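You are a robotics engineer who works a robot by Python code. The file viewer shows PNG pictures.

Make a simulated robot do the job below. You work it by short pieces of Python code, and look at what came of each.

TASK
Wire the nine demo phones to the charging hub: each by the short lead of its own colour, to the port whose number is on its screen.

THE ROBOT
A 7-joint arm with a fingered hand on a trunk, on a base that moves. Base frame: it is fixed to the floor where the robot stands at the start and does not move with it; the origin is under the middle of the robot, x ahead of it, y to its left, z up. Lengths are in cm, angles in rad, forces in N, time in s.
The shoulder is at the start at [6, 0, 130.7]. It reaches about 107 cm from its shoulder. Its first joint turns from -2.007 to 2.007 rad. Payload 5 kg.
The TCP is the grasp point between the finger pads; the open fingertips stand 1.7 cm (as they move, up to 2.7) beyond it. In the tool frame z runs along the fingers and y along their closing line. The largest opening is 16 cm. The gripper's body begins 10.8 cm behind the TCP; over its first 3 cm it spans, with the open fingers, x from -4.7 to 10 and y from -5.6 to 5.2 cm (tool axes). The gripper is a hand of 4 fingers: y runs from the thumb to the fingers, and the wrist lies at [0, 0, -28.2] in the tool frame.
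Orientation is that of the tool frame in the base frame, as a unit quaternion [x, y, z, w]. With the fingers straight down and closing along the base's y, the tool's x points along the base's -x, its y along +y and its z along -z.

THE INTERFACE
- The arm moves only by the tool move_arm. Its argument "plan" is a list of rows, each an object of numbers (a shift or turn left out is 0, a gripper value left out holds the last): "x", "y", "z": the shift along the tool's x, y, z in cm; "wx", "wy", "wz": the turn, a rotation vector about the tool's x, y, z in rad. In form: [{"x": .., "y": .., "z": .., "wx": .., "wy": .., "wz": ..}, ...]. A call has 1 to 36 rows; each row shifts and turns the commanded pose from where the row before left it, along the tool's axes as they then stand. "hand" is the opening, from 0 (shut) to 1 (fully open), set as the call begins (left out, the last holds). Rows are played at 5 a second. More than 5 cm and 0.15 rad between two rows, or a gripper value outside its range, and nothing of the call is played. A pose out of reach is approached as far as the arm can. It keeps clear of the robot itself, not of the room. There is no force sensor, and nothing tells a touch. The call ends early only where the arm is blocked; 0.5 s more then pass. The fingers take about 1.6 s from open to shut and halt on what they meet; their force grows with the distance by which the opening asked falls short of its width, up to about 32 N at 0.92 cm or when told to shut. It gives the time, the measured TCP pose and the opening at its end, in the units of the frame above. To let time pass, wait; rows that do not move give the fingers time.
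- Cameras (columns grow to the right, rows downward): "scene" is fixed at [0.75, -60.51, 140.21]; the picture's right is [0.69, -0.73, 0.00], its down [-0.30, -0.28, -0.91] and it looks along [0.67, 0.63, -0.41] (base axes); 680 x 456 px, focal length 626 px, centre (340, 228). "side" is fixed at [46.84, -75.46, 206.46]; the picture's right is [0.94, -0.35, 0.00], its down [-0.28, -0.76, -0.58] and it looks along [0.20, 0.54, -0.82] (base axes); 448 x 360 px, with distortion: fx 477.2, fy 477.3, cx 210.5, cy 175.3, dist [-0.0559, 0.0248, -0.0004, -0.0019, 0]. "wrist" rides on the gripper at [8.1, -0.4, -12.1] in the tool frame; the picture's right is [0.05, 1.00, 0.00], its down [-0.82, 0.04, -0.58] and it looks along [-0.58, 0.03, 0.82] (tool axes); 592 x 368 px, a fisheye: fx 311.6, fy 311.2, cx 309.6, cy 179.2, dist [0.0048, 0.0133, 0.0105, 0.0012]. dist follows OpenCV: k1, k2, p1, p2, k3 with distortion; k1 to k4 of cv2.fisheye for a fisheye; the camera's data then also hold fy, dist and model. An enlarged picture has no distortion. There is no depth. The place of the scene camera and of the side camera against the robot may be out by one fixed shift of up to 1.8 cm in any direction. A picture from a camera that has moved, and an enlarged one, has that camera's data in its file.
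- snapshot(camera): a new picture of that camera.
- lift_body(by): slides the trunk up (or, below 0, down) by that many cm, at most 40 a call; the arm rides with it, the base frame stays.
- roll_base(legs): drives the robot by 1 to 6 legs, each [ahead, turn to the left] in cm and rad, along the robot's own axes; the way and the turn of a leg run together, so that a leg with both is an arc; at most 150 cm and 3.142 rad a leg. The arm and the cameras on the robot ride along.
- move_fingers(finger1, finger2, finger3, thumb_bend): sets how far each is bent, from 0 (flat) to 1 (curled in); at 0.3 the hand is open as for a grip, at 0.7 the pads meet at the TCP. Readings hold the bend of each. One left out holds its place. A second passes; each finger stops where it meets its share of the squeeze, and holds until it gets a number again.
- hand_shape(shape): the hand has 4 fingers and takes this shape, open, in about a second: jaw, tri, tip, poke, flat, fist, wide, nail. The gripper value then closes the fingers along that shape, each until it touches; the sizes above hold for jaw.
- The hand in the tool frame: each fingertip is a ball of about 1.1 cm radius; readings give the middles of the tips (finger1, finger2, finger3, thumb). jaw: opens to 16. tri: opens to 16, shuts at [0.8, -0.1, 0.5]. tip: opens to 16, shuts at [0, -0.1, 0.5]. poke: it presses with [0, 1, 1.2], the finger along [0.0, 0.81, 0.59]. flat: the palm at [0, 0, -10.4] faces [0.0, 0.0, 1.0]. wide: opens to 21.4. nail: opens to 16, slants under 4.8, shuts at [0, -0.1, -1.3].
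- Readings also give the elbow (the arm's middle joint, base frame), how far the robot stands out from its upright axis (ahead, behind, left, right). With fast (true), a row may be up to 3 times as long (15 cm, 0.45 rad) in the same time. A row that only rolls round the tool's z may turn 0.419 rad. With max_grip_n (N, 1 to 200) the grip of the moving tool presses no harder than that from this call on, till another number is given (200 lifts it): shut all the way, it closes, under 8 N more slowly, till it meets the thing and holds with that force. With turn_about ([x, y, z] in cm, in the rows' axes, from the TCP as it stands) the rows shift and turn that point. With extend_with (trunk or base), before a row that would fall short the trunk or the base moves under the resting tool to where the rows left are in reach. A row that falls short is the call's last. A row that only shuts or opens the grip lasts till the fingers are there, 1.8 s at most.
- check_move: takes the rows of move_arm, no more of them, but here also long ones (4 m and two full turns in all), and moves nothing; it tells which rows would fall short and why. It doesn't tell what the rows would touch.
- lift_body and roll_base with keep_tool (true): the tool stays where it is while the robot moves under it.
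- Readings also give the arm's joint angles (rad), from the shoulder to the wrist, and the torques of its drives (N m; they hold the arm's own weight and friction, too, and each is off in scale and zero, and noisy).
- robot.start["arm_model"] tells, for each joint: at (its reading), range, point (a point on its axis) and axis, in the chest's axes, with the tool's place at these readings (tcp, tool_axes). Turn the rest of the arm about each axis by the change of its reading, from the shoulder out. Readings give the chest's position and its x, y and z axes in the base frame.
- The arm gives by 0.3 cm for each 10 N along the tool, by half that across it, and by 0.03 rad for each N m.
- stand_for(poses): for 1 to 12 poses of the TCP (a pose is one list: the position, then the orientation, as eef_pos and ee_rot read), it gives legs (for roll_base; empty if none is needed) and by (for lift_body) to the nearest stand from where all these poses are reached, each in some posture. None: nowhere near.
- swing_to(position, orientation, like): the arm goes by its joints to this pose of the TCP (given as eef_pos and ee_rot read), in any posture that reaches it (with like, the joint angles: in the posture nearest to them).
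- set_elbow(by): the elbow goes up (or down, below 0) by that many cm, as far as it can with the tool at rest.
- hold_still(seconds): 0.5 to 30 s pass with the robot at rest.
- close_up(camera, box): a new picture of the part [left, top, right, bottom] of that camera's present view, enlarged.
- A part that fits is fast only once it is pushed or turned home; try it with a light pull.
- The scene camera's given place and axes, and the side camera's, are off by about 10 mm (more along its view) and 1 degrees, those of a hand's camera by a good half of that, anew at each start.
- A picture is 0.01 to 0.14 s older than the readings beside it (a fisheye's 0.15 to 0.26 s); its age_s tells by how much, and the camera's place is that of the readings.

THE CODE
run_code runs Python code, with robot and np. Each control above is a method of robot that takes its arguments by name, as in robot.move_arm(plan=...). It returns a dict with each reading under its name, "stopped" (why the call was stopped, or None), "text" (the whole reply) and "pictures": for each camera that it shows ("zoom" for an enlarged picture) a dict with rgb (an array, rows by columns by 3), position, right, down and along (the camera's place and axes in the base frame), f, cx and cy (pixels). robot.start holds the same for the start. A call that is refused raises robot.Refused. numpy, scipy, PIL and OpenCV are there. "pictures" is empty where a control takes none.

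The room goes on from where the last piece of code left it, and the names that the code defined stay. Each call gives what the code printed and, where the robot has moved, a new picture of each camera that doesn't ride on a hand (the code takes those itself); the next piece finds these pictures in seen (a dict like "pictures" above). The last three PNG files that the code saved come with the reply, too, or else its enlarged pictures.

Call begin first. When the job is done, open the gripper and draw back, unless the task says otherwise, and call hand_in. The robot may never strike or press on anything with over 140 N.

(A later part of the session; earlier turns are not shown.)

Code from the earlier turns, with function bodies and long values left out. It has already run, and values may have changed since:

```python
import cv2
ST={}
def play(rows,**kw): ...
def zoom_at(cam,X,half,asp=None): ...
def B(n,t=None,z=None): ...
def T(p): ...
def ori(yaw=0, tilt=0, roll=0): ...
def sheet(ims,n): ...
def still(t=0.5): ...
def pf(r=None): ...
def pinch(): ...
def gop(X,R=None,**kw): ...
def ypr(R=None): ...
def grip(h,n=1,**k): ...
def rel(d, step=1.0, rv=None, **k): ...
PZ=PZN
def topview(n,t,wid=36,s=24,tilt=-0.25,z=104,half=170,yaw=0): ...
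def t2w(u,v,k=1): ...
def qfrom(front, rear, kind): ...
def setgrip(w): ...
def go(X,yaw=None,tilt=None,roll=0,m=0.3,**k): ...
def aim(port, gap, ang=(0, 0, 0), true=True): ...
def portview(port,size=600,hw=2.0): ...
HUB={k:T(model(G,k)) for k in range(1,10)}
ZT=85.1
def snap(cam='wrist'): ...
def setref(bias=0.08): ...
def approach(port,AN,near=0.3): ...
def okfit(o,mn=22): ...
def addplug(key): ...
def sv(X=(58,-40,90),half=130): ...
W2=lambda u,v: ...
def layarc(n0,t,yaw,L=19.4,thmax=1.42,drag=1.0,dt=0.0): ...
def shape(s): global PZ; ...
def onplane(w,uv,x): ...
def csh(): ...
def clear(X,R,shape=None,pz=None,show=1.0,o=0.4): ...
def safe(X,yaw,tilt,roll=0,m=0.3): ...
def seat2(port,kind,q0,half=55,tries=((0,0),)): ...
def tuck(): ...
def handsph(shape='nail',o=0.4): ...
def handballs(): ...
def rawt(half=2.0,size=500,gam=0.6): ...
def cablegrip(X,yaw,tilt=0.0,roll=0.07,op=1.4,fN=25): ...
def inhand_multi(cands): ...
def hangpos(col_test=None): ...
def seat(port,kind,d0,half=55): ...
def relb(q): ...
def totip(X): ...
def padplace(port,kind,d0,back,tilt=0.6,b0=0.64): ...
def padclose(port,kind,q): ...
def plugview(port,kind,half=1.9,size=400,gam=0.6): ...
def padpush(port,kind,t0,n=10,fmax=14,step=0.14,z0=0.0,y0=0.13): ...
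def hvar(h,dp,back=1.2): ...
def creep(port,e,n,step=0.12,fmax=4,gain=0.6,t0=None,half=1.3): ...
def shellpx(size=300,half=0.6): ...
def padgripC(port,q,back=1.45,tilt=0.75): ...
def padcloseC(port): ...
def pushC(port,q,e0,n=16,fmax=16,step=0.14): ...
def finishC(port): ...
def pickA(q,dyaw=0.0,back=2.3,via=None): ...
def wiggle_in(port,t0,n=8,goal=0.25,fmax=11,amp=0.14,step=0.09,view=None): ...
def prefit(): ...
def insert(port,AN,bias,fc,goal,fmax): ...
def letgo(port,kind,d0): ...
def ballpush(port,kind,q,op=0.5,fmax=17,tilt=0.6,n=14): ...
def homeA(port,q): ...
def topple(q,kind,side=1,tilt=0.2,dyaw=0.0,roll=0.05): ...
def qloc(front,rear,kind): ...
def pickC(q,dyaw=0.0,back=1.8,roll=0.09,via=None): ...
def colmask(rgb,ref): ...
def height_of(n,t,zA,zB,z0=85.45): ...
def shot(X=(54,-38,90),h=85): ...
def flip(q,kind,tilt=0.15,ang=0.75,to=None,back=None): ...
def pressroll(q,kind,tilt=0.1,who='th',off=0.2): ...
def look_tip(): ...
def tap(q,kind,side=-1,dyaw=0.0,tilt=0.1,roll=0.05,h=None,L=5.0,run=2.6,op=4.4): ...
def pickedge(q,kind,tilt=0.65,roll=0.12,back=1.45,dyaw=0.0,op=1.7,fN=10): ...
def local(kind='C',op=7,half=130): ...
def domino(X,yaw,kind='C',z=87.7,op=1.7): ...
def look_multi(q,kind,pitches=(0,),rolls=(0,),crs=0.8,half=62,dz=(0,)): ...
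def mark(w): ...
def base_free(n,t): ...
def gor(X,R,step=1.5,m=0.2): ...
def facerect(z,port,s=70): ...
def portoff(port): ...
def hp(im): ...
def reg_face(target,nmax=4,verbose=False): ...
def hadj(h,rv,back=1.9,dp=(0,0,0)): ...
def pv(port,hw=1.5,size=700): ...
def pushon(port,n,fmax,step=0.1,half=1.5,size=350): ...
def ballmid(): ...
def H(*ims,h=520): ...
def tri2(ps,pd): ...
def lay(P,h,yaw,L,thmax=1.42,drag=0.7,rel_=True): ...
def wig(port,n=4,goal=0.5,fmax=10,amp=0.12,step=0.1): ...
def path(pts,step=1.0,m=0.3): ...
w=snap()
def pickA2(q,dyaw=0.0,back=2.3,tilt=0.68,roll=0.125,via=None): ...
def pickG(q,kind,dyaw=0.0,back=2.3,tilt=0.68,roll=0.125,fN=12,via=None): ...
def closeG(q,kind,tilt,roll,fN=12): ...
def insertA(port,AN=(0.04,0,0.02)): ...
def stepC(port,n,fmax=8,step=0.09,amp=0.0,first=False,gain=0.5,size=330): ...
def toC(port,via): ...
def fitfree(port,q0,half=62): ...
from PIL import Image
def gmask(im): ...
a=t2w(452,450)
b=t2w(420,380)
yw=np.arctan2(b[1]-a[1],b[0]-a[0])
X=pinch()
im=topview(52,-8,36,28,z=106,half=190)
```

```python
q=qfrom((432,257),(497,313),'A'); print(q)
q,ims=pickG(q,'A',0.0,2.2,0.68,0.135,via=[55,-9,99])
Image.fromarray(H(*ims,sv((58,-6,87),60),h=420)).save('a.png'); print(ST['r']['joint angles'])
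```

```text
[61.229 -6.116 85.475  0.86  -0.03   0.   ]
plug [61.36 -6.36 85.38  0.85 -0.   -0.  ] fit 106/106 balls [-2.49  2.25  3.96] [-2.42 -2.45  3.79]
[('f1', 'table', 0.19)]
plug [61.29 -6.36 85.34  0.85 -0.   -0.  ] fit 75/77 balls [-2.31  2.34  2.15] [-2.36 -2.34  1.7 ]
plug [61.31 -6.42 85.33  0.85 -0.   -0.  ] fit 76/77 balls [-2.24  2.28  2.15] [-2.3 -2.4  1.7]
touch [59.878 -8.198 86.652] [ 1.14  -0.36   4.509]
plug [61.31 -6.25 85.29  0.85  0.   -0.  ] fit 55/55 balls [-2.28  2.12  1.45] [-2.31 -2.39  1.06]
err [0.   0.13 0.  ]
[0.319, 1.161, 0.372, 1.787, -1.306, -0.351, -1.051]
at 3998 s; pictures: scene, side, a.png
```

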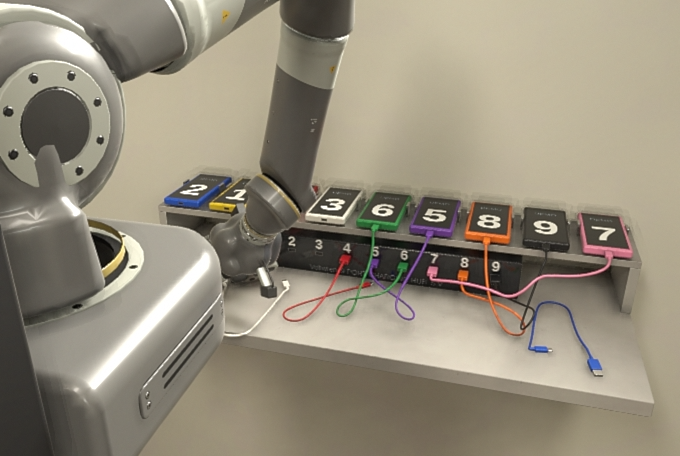

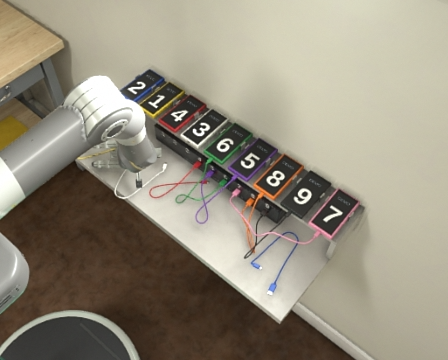

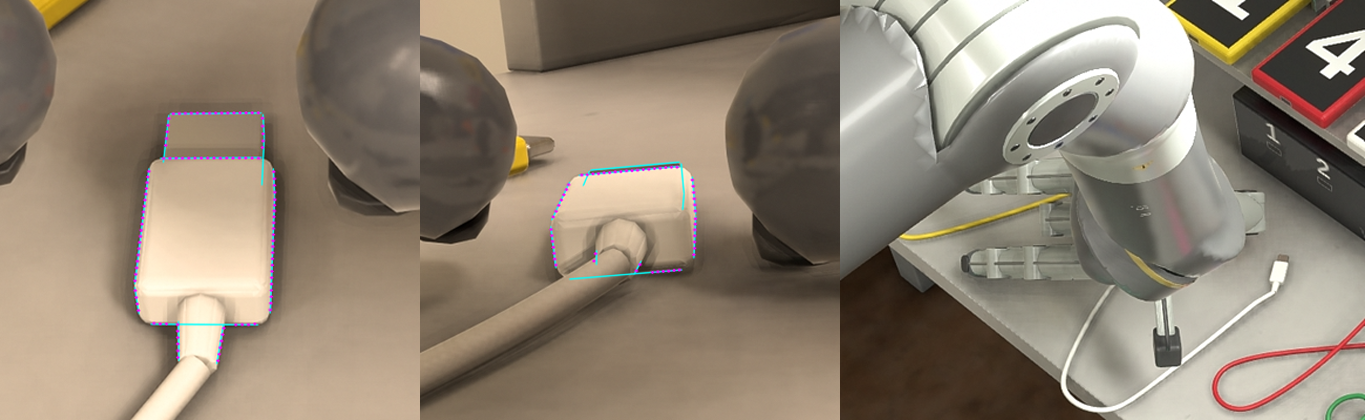

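```python
im=closeG(q,'A',0.68,0.135,fN=12); port=HUB[3]
o=ST['o']; okfit(o); play([{}],max_grip_n=20)
go([59.5,-9,90.5],0.5,0.66,0.12,step=1.2,astep=0.07,m=None); go([60.5,-15,91.3],0.1,0.65,0.1,step=1.2,astep=0.07); go([62.3,port[1],90.3],0,0.65,0.08,step=1.2,astep=0.07); still()
a=prefit(); setref(0.0); print(ST['r']['joint angles'])
for AN in [(0.02,0,0.0),(0.0,0,-0.01)]:
    p1,R1=aim(port,-0.35,ang=AN); print(ypr(R1),clear(T(p1+R1@PZ),R1,o=0.1,show=1.0))
Image.fromarray(H(im,a,zoom_at('scene',B([58,-22,89]),90)['rgb'],h=480)).save('a.png')
```

```text
nail 0.57 [0.27, 0.73, 0.25, 0.58] [[3.05, 9.55, 0.33], [0.02, 1.33, -1.06], [-3.06, 9.67, 0.29], [0.04, -1.84, -1.37]]
in hand: tilt 0.603 yaw -0.026 roll -0.078 pos [-1.172 -0.308  1.042] fit 52 47 0.0019 balls [-2.22  1.49  1.18] [-2.33 -1.69  1.17]
fingers 13.21 [0.0, 0.73, 0.0, 0.58] [[3.01, 12.61, -1.55], [0.02, 1.33, -1.06], [-3.0, 12.56, -1.63], [0.02, -1.82, -1.22]]
in hand: tilt 0.590 yaw -0.027 roll -0.067 pos [-1.149 -0.3    1.02 ] fit 54 51 0.0022 balls [-2.17  1.5   1.18] [-2.18 -1.66  1.1 ]
[0.031, 0.96, 0.0, 1.993, -0.01, -0.543, -1.253]
[0.047 0.592 0.067] [('th', 'A4', -0.12), ('f3', 'hub', 0.18), ('f3', 'shelf', 0.5), ('f3', 'phones', 0.83)]
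[0.027 0.592 0.057] [('th', 'A4', -0.06), ('f3', 'hub', -0.09), ('f3', 'shelf', 0.3), ('f3', 'phones', 0.71)]
at 4012 s; pictures: scene, side, a.png
```

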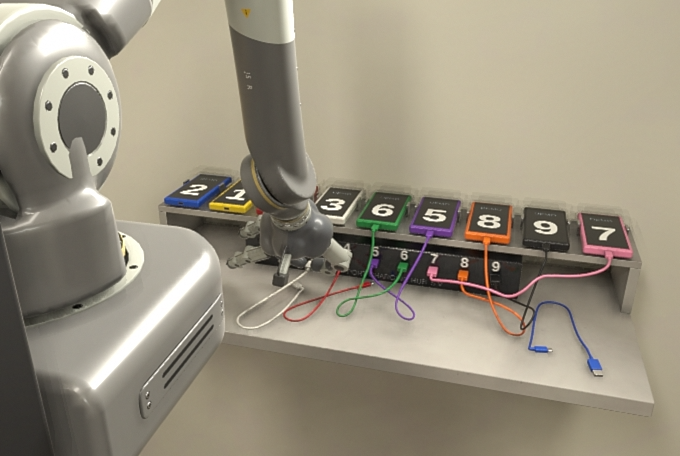

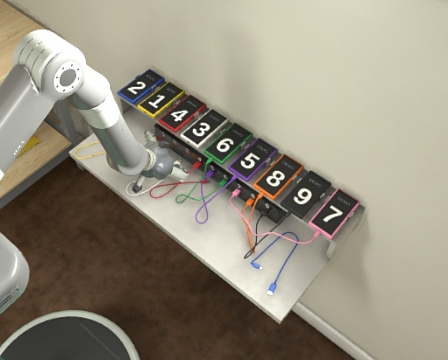

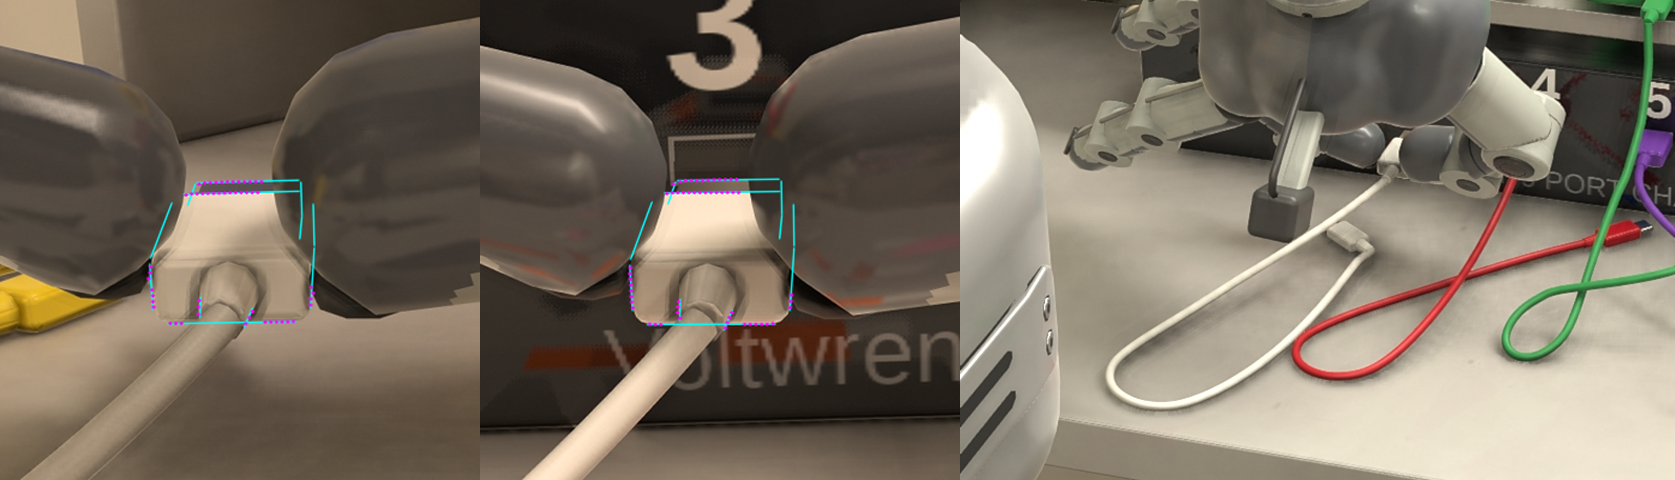

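```python
AN=(0.035,0,0.005); p,R=aim(port,2.0,ang=AN); gop(T(p+R@PZ),R,step=1.0); still(); e=approach(port,AN,near=0.35); b=portview(port,size=560,hw=1.7)
e,ims=creep(port,e,8,step=0.12,fmax=5,half=1.5); print(ST['r']['joint angles'])
Image.fromarray(H(b,sheet(ims,4),h=560)).save('a.png')
```

```text
tip [-2.11 -0.05 -0.01] ang [0.03 0.   0.  ] | out 1.69 tilt 0.590 fit 0/0 reg 4 0.005
hand [0.062 0.592 0.072] [('th', 'A4', 0.29)]
tip [-0.74  0.   -0.05] ang [0.04 0.   0.01] | out 1.69 tilt 0.590 fit 0/0 reg 4 0.006
tip [-0.41 -0.01  0.03] ang [0.04 0.   0.01] | out 1.69 tilt 0.590 fit 0/0 reg 4 0.004
F [-0.9 -0.6  0.4] Mz 0.12 tip [-0.23 -0.02  0.02] reg 4 0.008
F [-1.5 -0.4 -0.4] Mz 0.00 tip [-0.18  0.    0.01] reg 4 0.007
F [-2.7 -0.7 -0.7] Mz 0.04 tip [-0.07  0.01  0.05] reg 4 0.006
F [-3.4 -1.1  0.2] Mz 0.16 tip [-0.05  0.01  0.01] reg 4 0.008
F [-5.2  0.1  0.6] Mz 0.02 tip [ 0.01 -0.    0.01] reg 4 0.005
[0.094, 0.986, 0.056, 1.843, -0.201, -0.326, -1.281]
at 4020 s; pictures: scene, side, a.png
```

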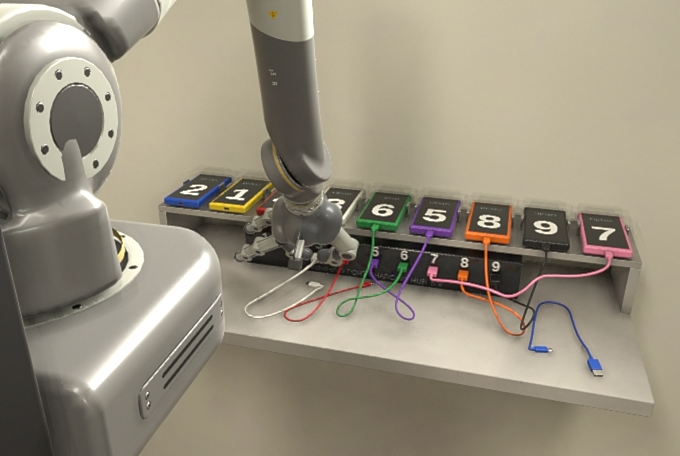

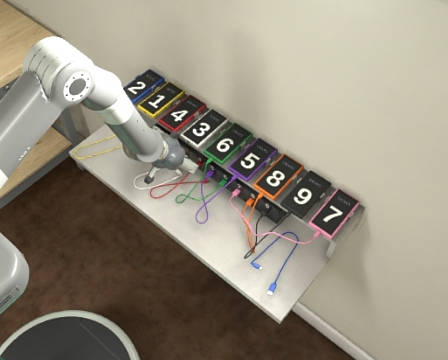

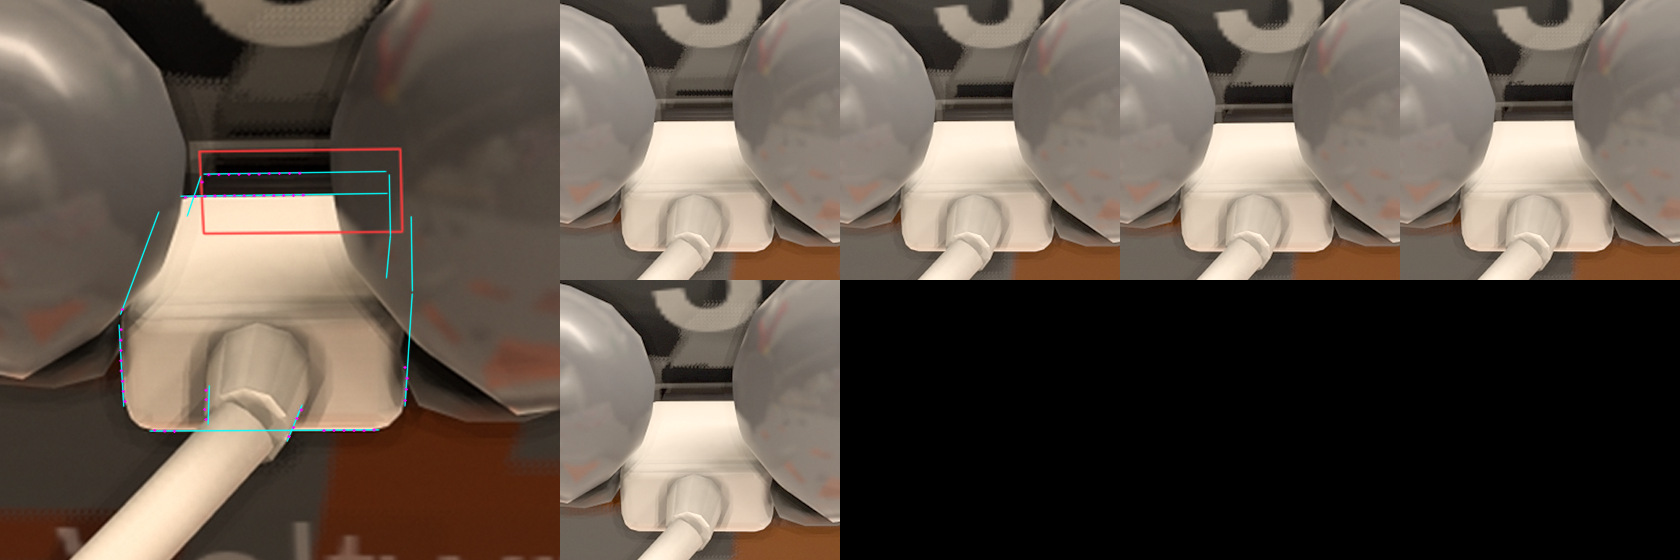

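```python
q,o=seat(port,'A',0.2); print(relb(q)); a=o['im']
rel([0,0,0.05]); still(); ims=wig(port,5,0.25,9); q,o=seat(port,'A',0.35); print(relb(q))
Image.fromarray(sheet([cv2.resize(a,(280,280))]+ims+[cv2.resize(o['im'],(280,280))],4)).save('a.png')
```

```text
gap to face 0.65 (in 0.25) ang [0.02 0.04 0.01] fit 33/36
[array([-2.37,  1.46,  1.3 ]), array([-2.34, -1.7 ,  1.22])]
[-5.1 -3.4 -0.8] Mz 0.32 [0.05 0.06 0.  ]
[-8.7  0.6  0.9] Mz -0.35 [0.09 0.03 0.  ]
[-7.9 -1.8  0. ] Mz 0.13 [ 0.15  0.05 -0.01]
[-8.3  0.9  0.8] Mz -0.28 [ 0.35 -0.01  0.01]
gap to face 0.47 (in 0.43) ang [0.02 0.04 0.02] fit 36/43
[array([-2.09,  1.46,  1.29]), array([-2.2 , -1.73,  1.4 ])]
at 4026 s; pictures: scene, side, a.png
```

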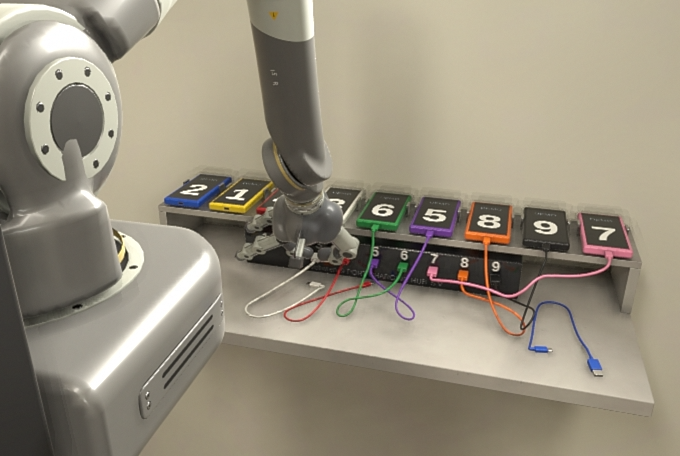

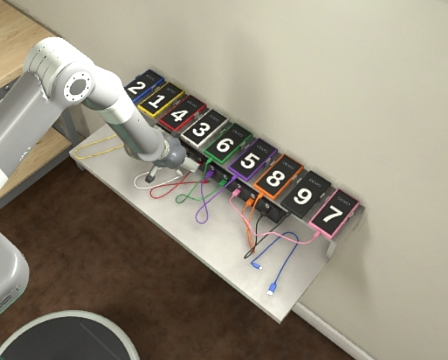

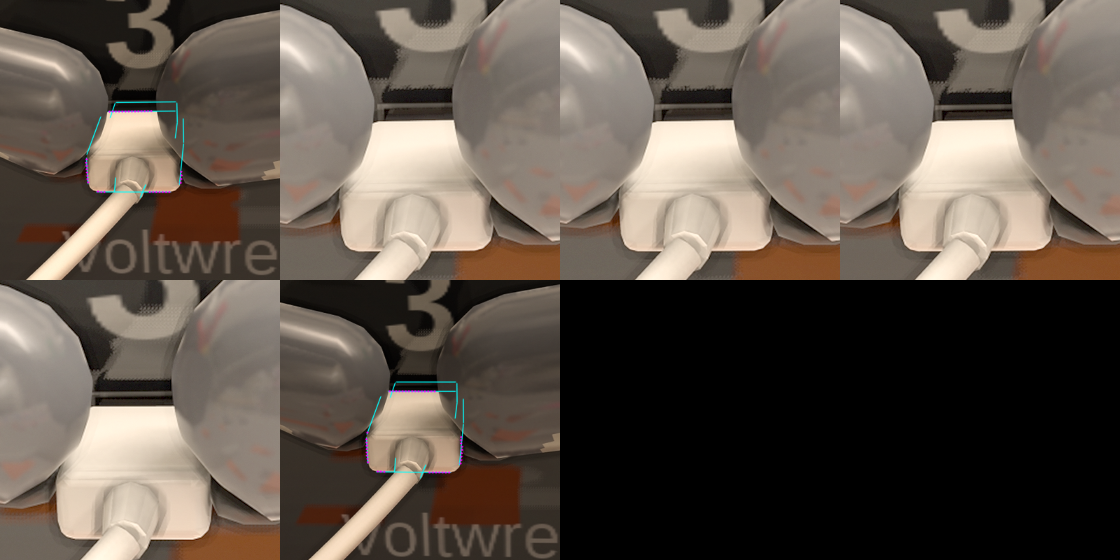

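```python
q,o=letgo(port,'A',0.38)
Image.fromarray(H(o['im'],zoom_at('scene',B([62,-23,90]),70)['rgb'],h=500)).save('a.png')
```

```text
unloaded [-1.8 -1.1 -2.5  0.2  0.1  0.1]
gap to face 0.54 (in 0.36) ang [0.01 0.03 0.01] fit 66/66
at 4031 s; pictures: scene, side, a.png
```

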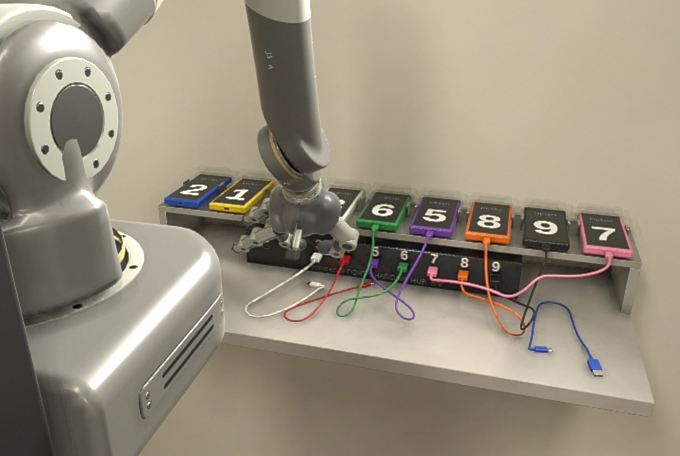

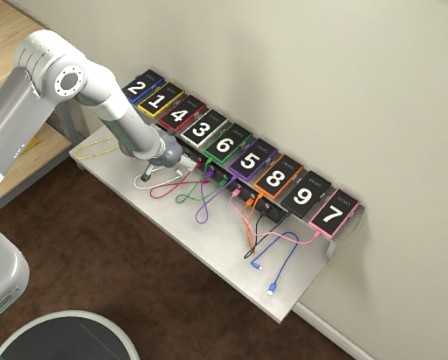

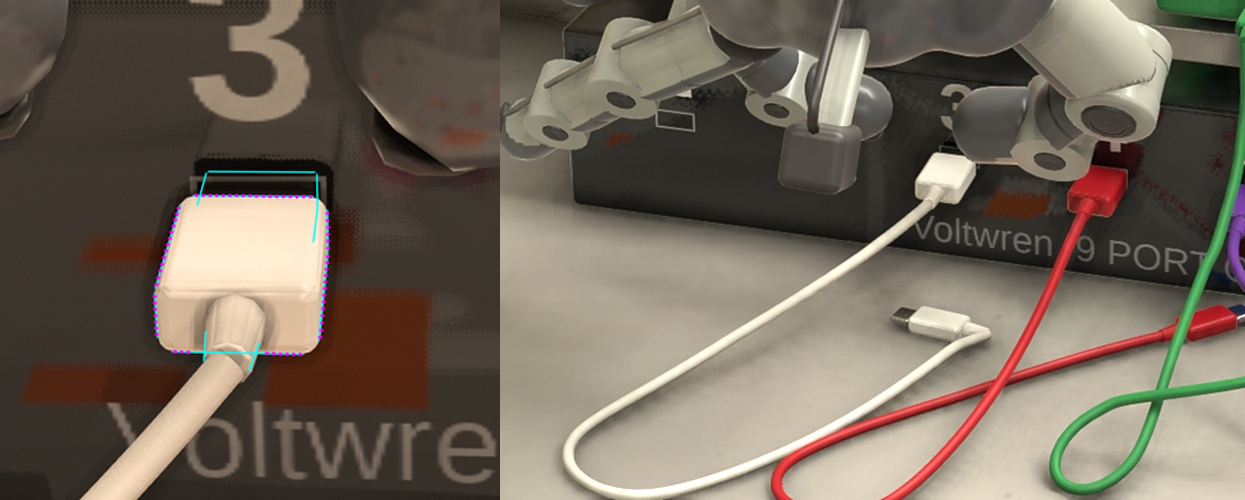

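```python
im=homeA(port,q); Image.fromarray(im).save('a.png'); print(ST['r']['joint angles'])
```

```text
tip 15.99 [0.01, 0.3, 0.01, 0.3] [[3.01, 12.48, -1.53], [0.0, 9.03, 0.66], [-3.02, 12.52, -1.41], [0.02, -9.33, 0.4]]
gap to face 0.58 (in 0.32) ang [ 0.01 -0.02 -0.01] fit 52/52
[] []
tip 0.23 [0.13, 0.7, 0.1, 0.69] [[2.94, 11.19, -0.51], [-0.01, 1.03, 0.6], [-2.97, 11.33, -0.46], [0.0, -1.32, 0.36]]
start [-4.16  0.05  0.07]
F [-0.7  0.5  0.2] [-3.87 -0.03  0.05] 0.007
F [-2.8  0.6 -0.5] [-3.79 -0.    0.06] 0.007
F [-3.1  0.2 -0.2] [-3.73 -0.03  0.11] 0.005
F [-4.4  0.  -0.2] [-3.68 -0.08  0.08] 0.005
F [-7.3 -0.3 -0.9] [-3.63 -0.07  0.07] 0.006
F [-9.3 -1.  -0.8] [-3.55 -0.09 -0.  ] 0.005
F [-10.8  -1.3  -1.2] [-3.52 -0.02  0.01] 0.006
F [-9.9 -0.9  0.6] [-3.15 -0.    0.05] 0.006
F [-10.   -0.9  -0.2] [-3.1  -0.03 -0.02] 0.004
F [-11.3  -0.8  -0.3] [-3.09 -0.04 -0.01] 0.004
F [-13.8  -2.9  -0.2] [-3.08 -0.04 -0.04] 0.006
F [-16.6  -2.8  -1.5] [-3.05  0.01  0.  ] 0.006
F [-20.   -2.1  -1.3] [-3.02 -0.01 -0.04] 0.006
gap to face 0.01 (in 0.89) ang [-0.01  0.02 -0.  ] fit 62/65
[0.084, 0.857, 0.122, 1.689, -0.342, 0.534, -1.515]
at 4070 s; pictures: scene, side, a.png
```

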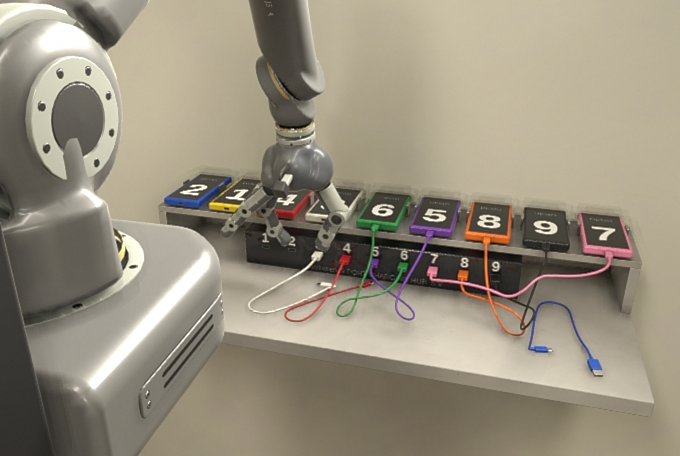

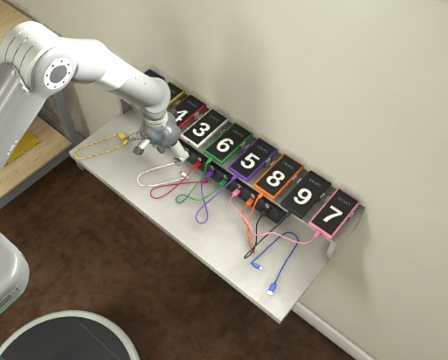

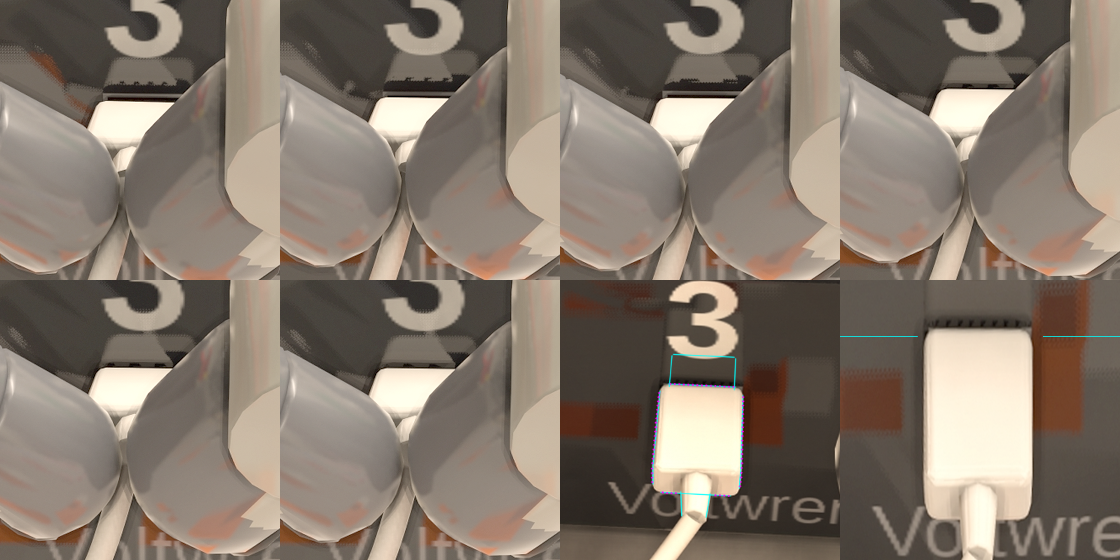

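```python
addplug(3); go([56,-18,104],0,0.0,0,step=2.5); shape('nail'); setgrip(14); im=topview(52,-17,40,28,z=106,half=190); ST['yaw']=0
Image.fromarray(im).save('a.png'); print(ST['r']['joint angles'])
Image.fromarray(zoom_at('scene',B([58,-22,88]),75)['rgb']).save('b.png')
```

```text
nail 15.93 [0.02, 0.3, 0.02, 0.3] [[2.98, 12.37, -1.55], [0.03, 9.0, 0.56], [-2.93, 12.44, -1.49], [0.02, -9.26, 0.45]]
[0.042, 0.707, 0.18, 1.676, -0.424, 1.203, -1.703]
at 4077 s; pictures: scene, side, a.png, b.png
```

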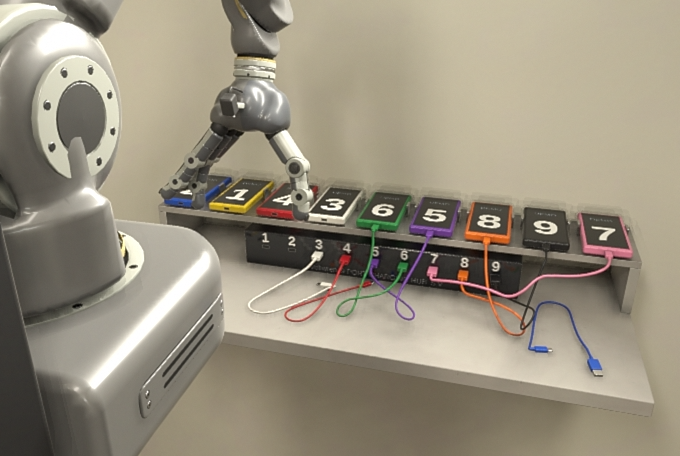

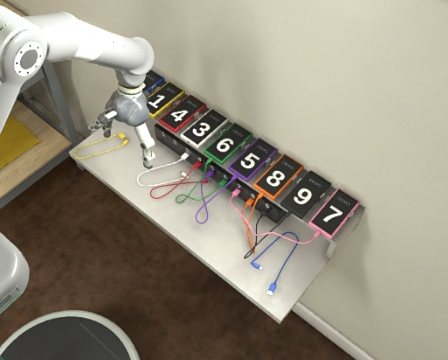

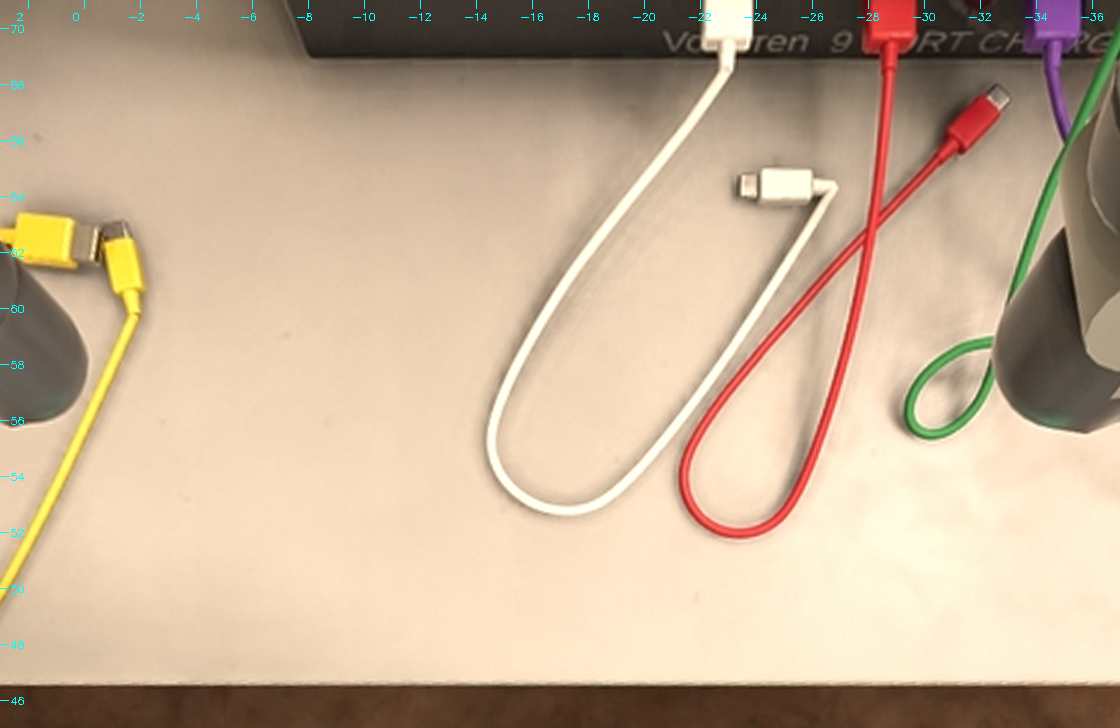

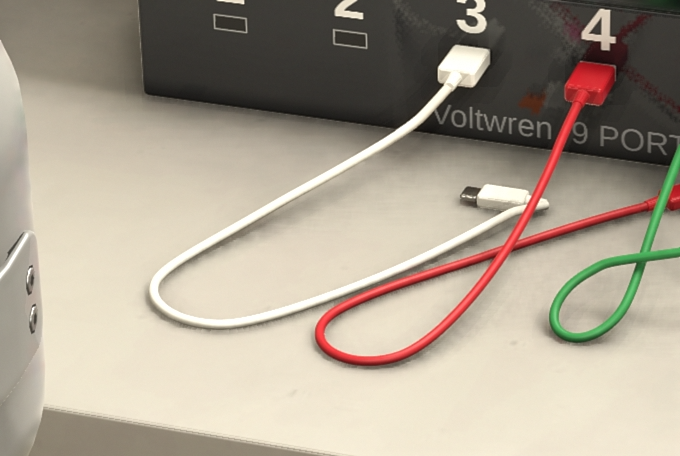

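```python
a=t2w(606,499); print(a); yw=-1.03
setgrip(1.4); go([53,-18,99],yw,0,0.05,step=2.5)
im=cablegrip((a[0],a[1]),yw,0,0.07,fN=20)
X=pinch(); go([52.3,-16,X[2]-0.3],yw-0.1,0,0.07,step=0.5,astep=0.03); go([52.3,-12.3,X[2]-0.3],yw-0.3,0,0.07,step=0.5,astep=0.03); still()
Image.fromarray(H(im,zoom_at('scene',B([58,-20,88]),75)['rgb'],h=450)).save('a.png'); print(pinch(),np.linalg.norm(pinch()-(HUB[3]-[3,0,0])),ST['r']['joint angles'])
```

```text
[ 53.179 -18.643]
[]
touch [ 53.182 -18.793  86.19 ] [0.814 0.254 5.292]
nail 0.0 [0.18, 0.76, 0.18, 0.85] [[2.96, 10.49, -0.01], [0.03, 0.61, -1.09], [-2.95, 10.61, -0.03], [-0.04, -1.26, -1.45]]
[ 52.179 -12.449  87.07 ] 17.3996216302546 [-0.295, 0.96, -0.115, 1.845, 0.239, 0.326, -0.368]
at 4105 s; pictures: scene, side, a.png
```

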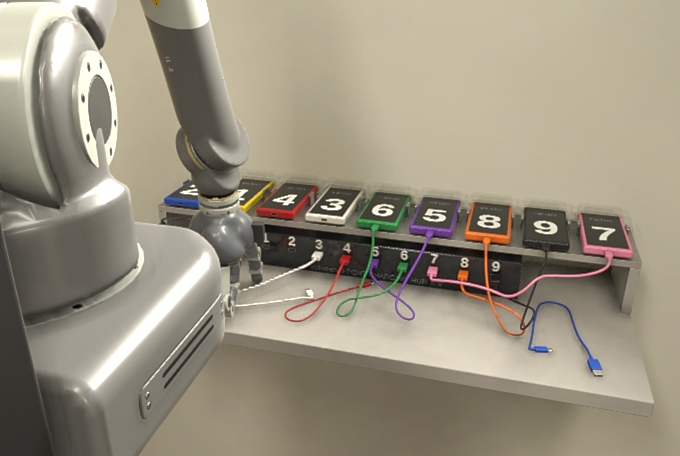

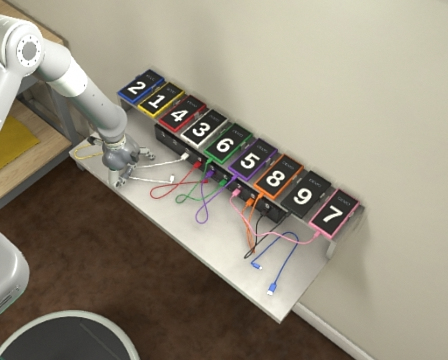

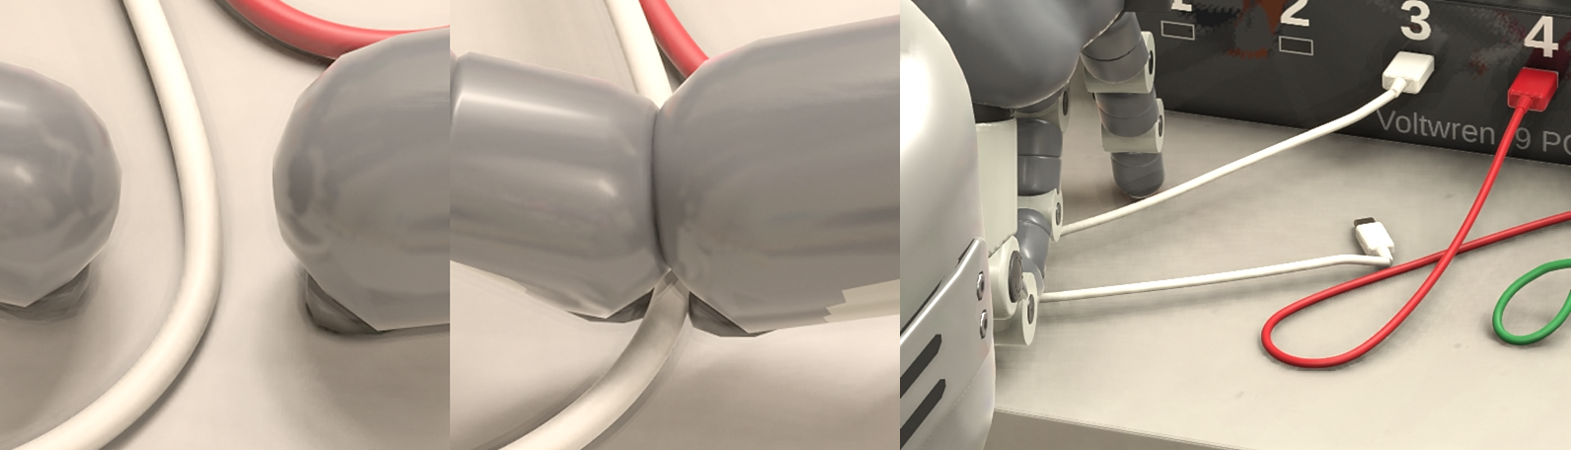

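```python
def release(n=52,t=-12,wid=36,look=True):
    X=pinch(); a=ypr(); gop([X[0],X[1],ZT+1.7],step=0.5); still(); grip(1.6/16,max_grip_n=200); still(0.6); rel([0,0,3],1); rel([0,0,6],2.5)
    if look:
        go([n,t,102],0,0,0,step=2.5); setgrip(14); im=topview(n,t,wid,28,z=106,half=190); ST['yaw']=0; return im
go([52.5,-11.3,87.1],-1.35,0,0.07,step=0.5,astep=0.03); im=release(52,-13); Image.fromarray(im).save('a.png'); print(ST['r']['joint angles'])
```

```text
[-0.059, 0.716, 0.138, 1.656, -0.374, 1.194, -1.67]
at 4117 s; pictures: scene, side, a.png
```

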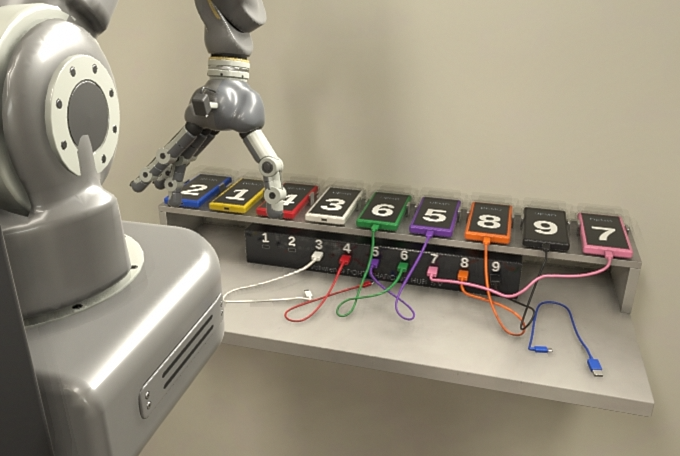

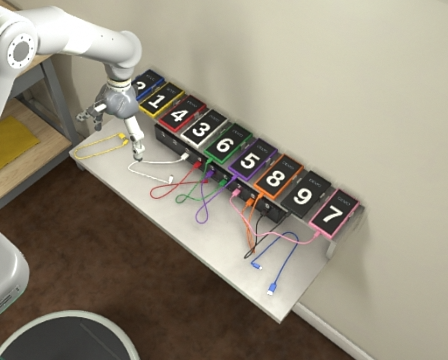

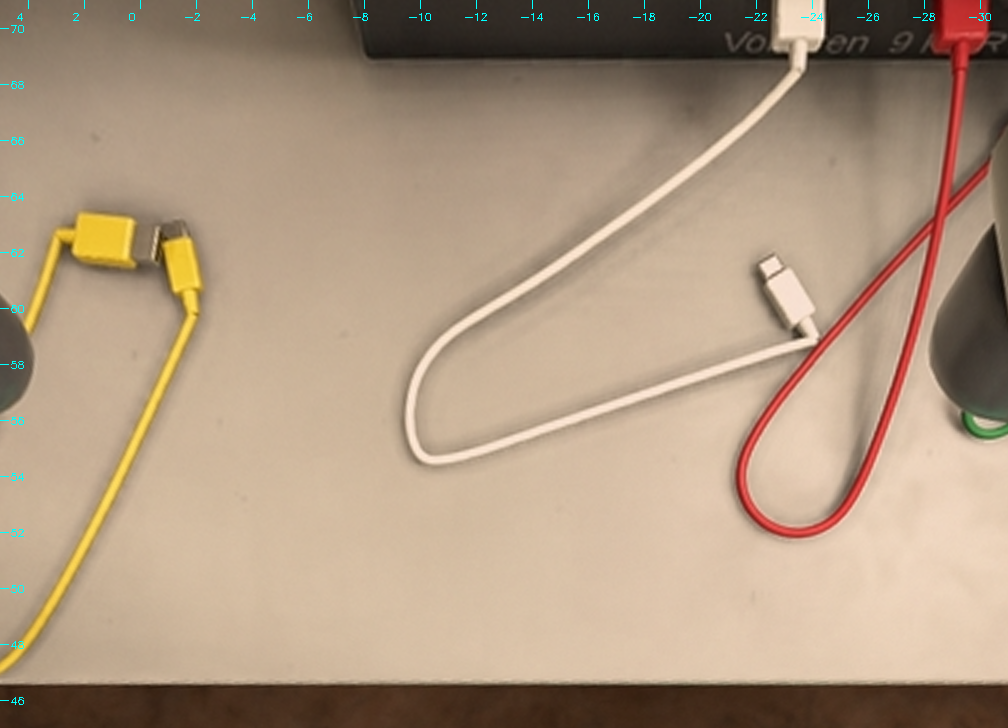

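```python
a=t2w(610,407); print(a); yw=-1.1
print(clear([a[0],a[1],ZT+1.2],ori(yw,0,0.07),show=1.5,o=0.3))
setgrip(1.4); go([55,-16,99],yw,0,0.05,step=2.5)
im=cablegrip((a[0],a[1]),yw,0,0.07,fN=20)
X=pinch(); go([X[0]-1.5,X[1]+1.5,X[2]+2.5],yw,0,0.07,step=0.6); go([X[0]-2.5,X[1]+2,ZT+9],yw,0,0.07,step=0.7); still(1.0)
w=snap()
Image.fromarray(H(im,zoom_at('scene',B([58,-19,90]),75)['rgb'],h=450)).save('a.png'); Image.fromarray(H(w['rgb'][::-1,::-1],sv((57,-17,89),60),h=500)).save('b.png'); print(pinch(),ST['r']['joint angles'])
```

```text
[ 56.464 -16.786]
[('f2', 'table', 0.15), ('th', 'table', -0.14), ('f1', 'table', 1.09), ('f3', 'hub', -0.85), ('f3', 'table', 1.09)]
[('f3', 'hub', -0.85)]
Traceback (most recent call last):
  File "code373", line 4, in <module>
    im=cablegrip((a[0],a[1]),yw,0,0.07,fN=20)
  File "code152", line 4, in cablegrip
    go(X+[0,0,6],yaw,tilt,roll); gop(X,R,step=1.5); still(); snap(); rel(X-pinch()); still()
    ~~^^^^^^^^^^^^^^^^^^^^^^^^^
  File "code44", line 9, in go
    if m is not None: safe(X,yaw,tilt,roll,m)
                      ~~~~^^^^^^^^^^^^^^^^^^^
  File "code147", line 15, in safe
    if c: raise RuntimeError('path blocked %s at %.1f'%(c,s))
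          ^^^^^^^^^^^^^^^^^^^^^^^^^^^^^^^^^^^^^^^^^^^^^^^^^^^
RuntimeError: path blocked [('f3', 'phones', 0.03)] at 0.5
at 4123 s; pictures: scene, side
```

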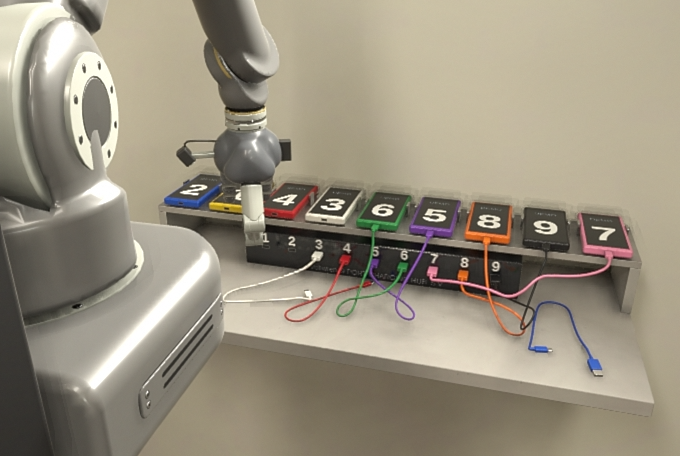

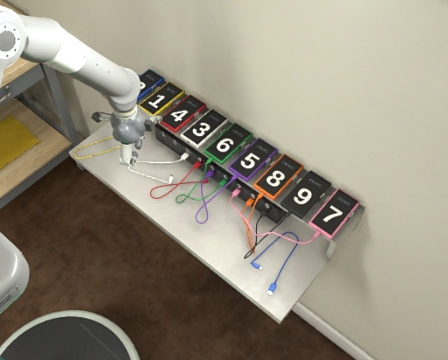

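```python
pf()
for yw in (-1.0,-0.9,-0.85,-0.8,-0.7):
    print(yw,[c for c in clear([a[0],a[1],ZT+1.2],ori(yw,0,0.07),show=1.5,o=0.3) if c[1]!='table'],clear([a[0],a[1],95.6],ori(yw,0,0.07),show=1.5,o=0.3))
a2=t2w(560,423); print(a2)
for yw in (-1.0,-0.9,-0.85):
    print(yw,[c for c in clear([a2[0],a2[1],ZT+1.2],ori(yw,0,0.07),show=1.5,o=0.3) if c[1]!='table'])
Image.fromarray(sv((57,-17,89),60)).save('a.png')
```

```text
nail 1.47 [0.01, 0.72, 0.01, 0.57] [[2.94, 12.45, -1.48], [-0.03, 1.82, -1.18], [-3.05, 12.46, -1.42], [0.04, -2.04, -1.46]]
-1.0 [('f3', 'hub', -0.49)] [('f3', 'shelf', 1.43), ('f3', 'phones', -0.45)]
-0.9 [('f3', 'hub', -0.01)] [('f3', 'phones', 0.01)]
-0.85 [('f3', 'hub', 0.27)] [('f3', 'phones', 0.29)]
-0.8 [('f3', 'hub', 0.58)] [('f3', 'phones', 0.6)]
-0.7 [('f3', 'hub', 1.29)] [('f3', 'phones', 1.3)]
[ 55.893 -15.   ]
-1.0 [('f3', 'hub', 0.08)]
-0.9 [('f3', 'hub', 0.56)]
-0.85 [('f3', 'hub', 0.84)]
at 4123 s; pictures: a.png
```

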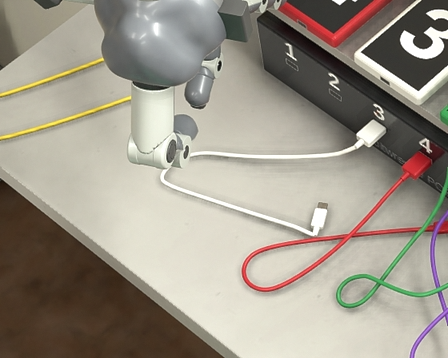

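```python
yw=-0.8
im=cablegrip((a[0],a[1]),yw,0,0.07,op=1.5,fN=20); b=zoom_at('scene',B([58,-19,90]),75)['rgb']
X=pinch(); go([X[0]-3,X[1]+1.5,X[2]+1.0],-1.1,0,0.07,step=0.6,astep=0.05); go([X[0]-3.5,X[1]+2,ZT+8.5],-1.1,0,0.07,step=0.7); still(1.0)
w=snap()
Image.fromarray(H(im,b,h=450)).save('a.png'); Image.fromarray(H(w['rgb'][::-1,::-1],zoom_at('scene',B([58,-19,90]),75)['rgb'],sv((57,-17,89),60),h=420)).save('b.png'); print(pinch(),ST['r']['joint angles'])
```

```text
[]
touch [ 56.322 -16.846  86.27 ] [ 0.056 -1.41   4.136]
nail 0.01 [0.18, 0.75, 0.19, 0.85] [[3.04, 10.58, -0.06], [-0.03, 0.55, -1.1], [-2.98, 10.49, -0.03], [0.01, -1.26, -1.38]]
[ 52.971 -14.744  93.404] [-0.234, 0.82, -0.112, 1.883, 0.15, 0.454, -0.641]
at 4145 s; pictures: scene, side, a.png, b.png
```

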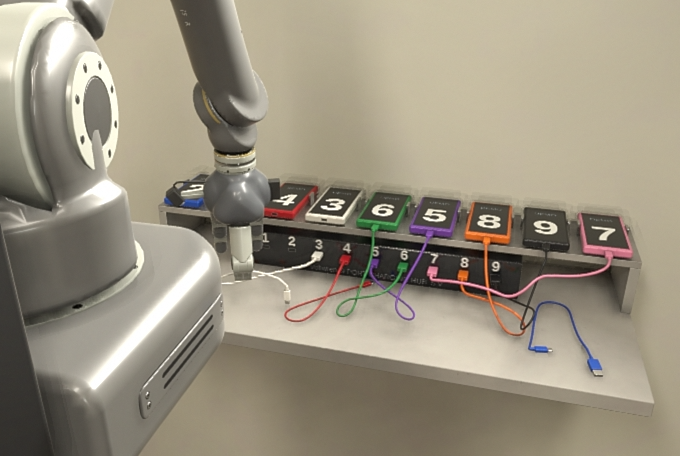

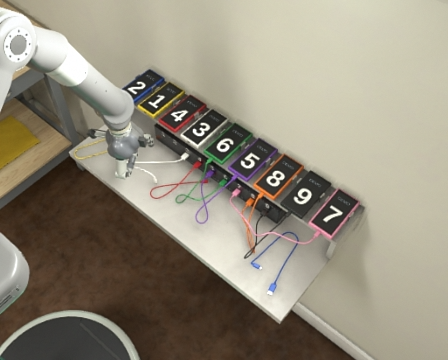

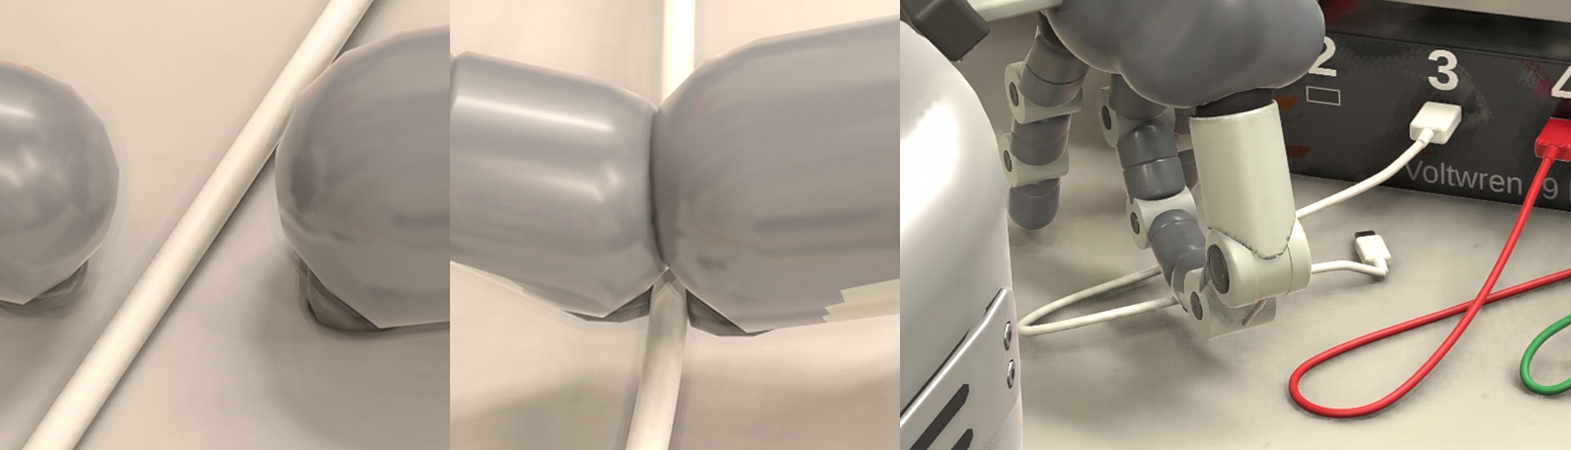

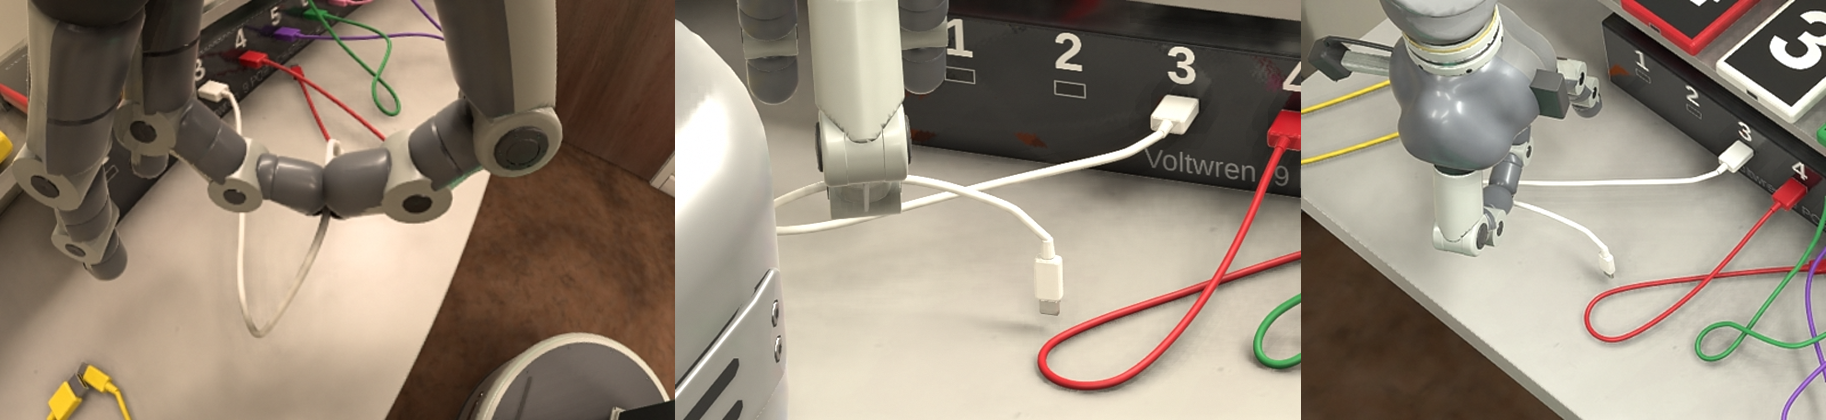

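```python
go([55,-16,99.5],-1.05,0,0.05,step=0.8); go([57.3,-15.3,99.5],0.4,0,0.05,step=0.6,astep=0.06); still(1.5)
w=snap()
Image.fromarray(H(w['rgb'][::-1,::-1],zoom_at('scene',B([58,-17,92]),75)['rgb'],sv((58,-14,91),60),h=420)).save('b.png'); print(pinch(),ST['r']['joint angles'])
```

```text
[ 57.334 -15.366  99.503] [0.077, 0.799, 0.241, 1.702, -0.405, 0.785, -1.895]
at 4155 s; pictures: scene, side, b.png
```

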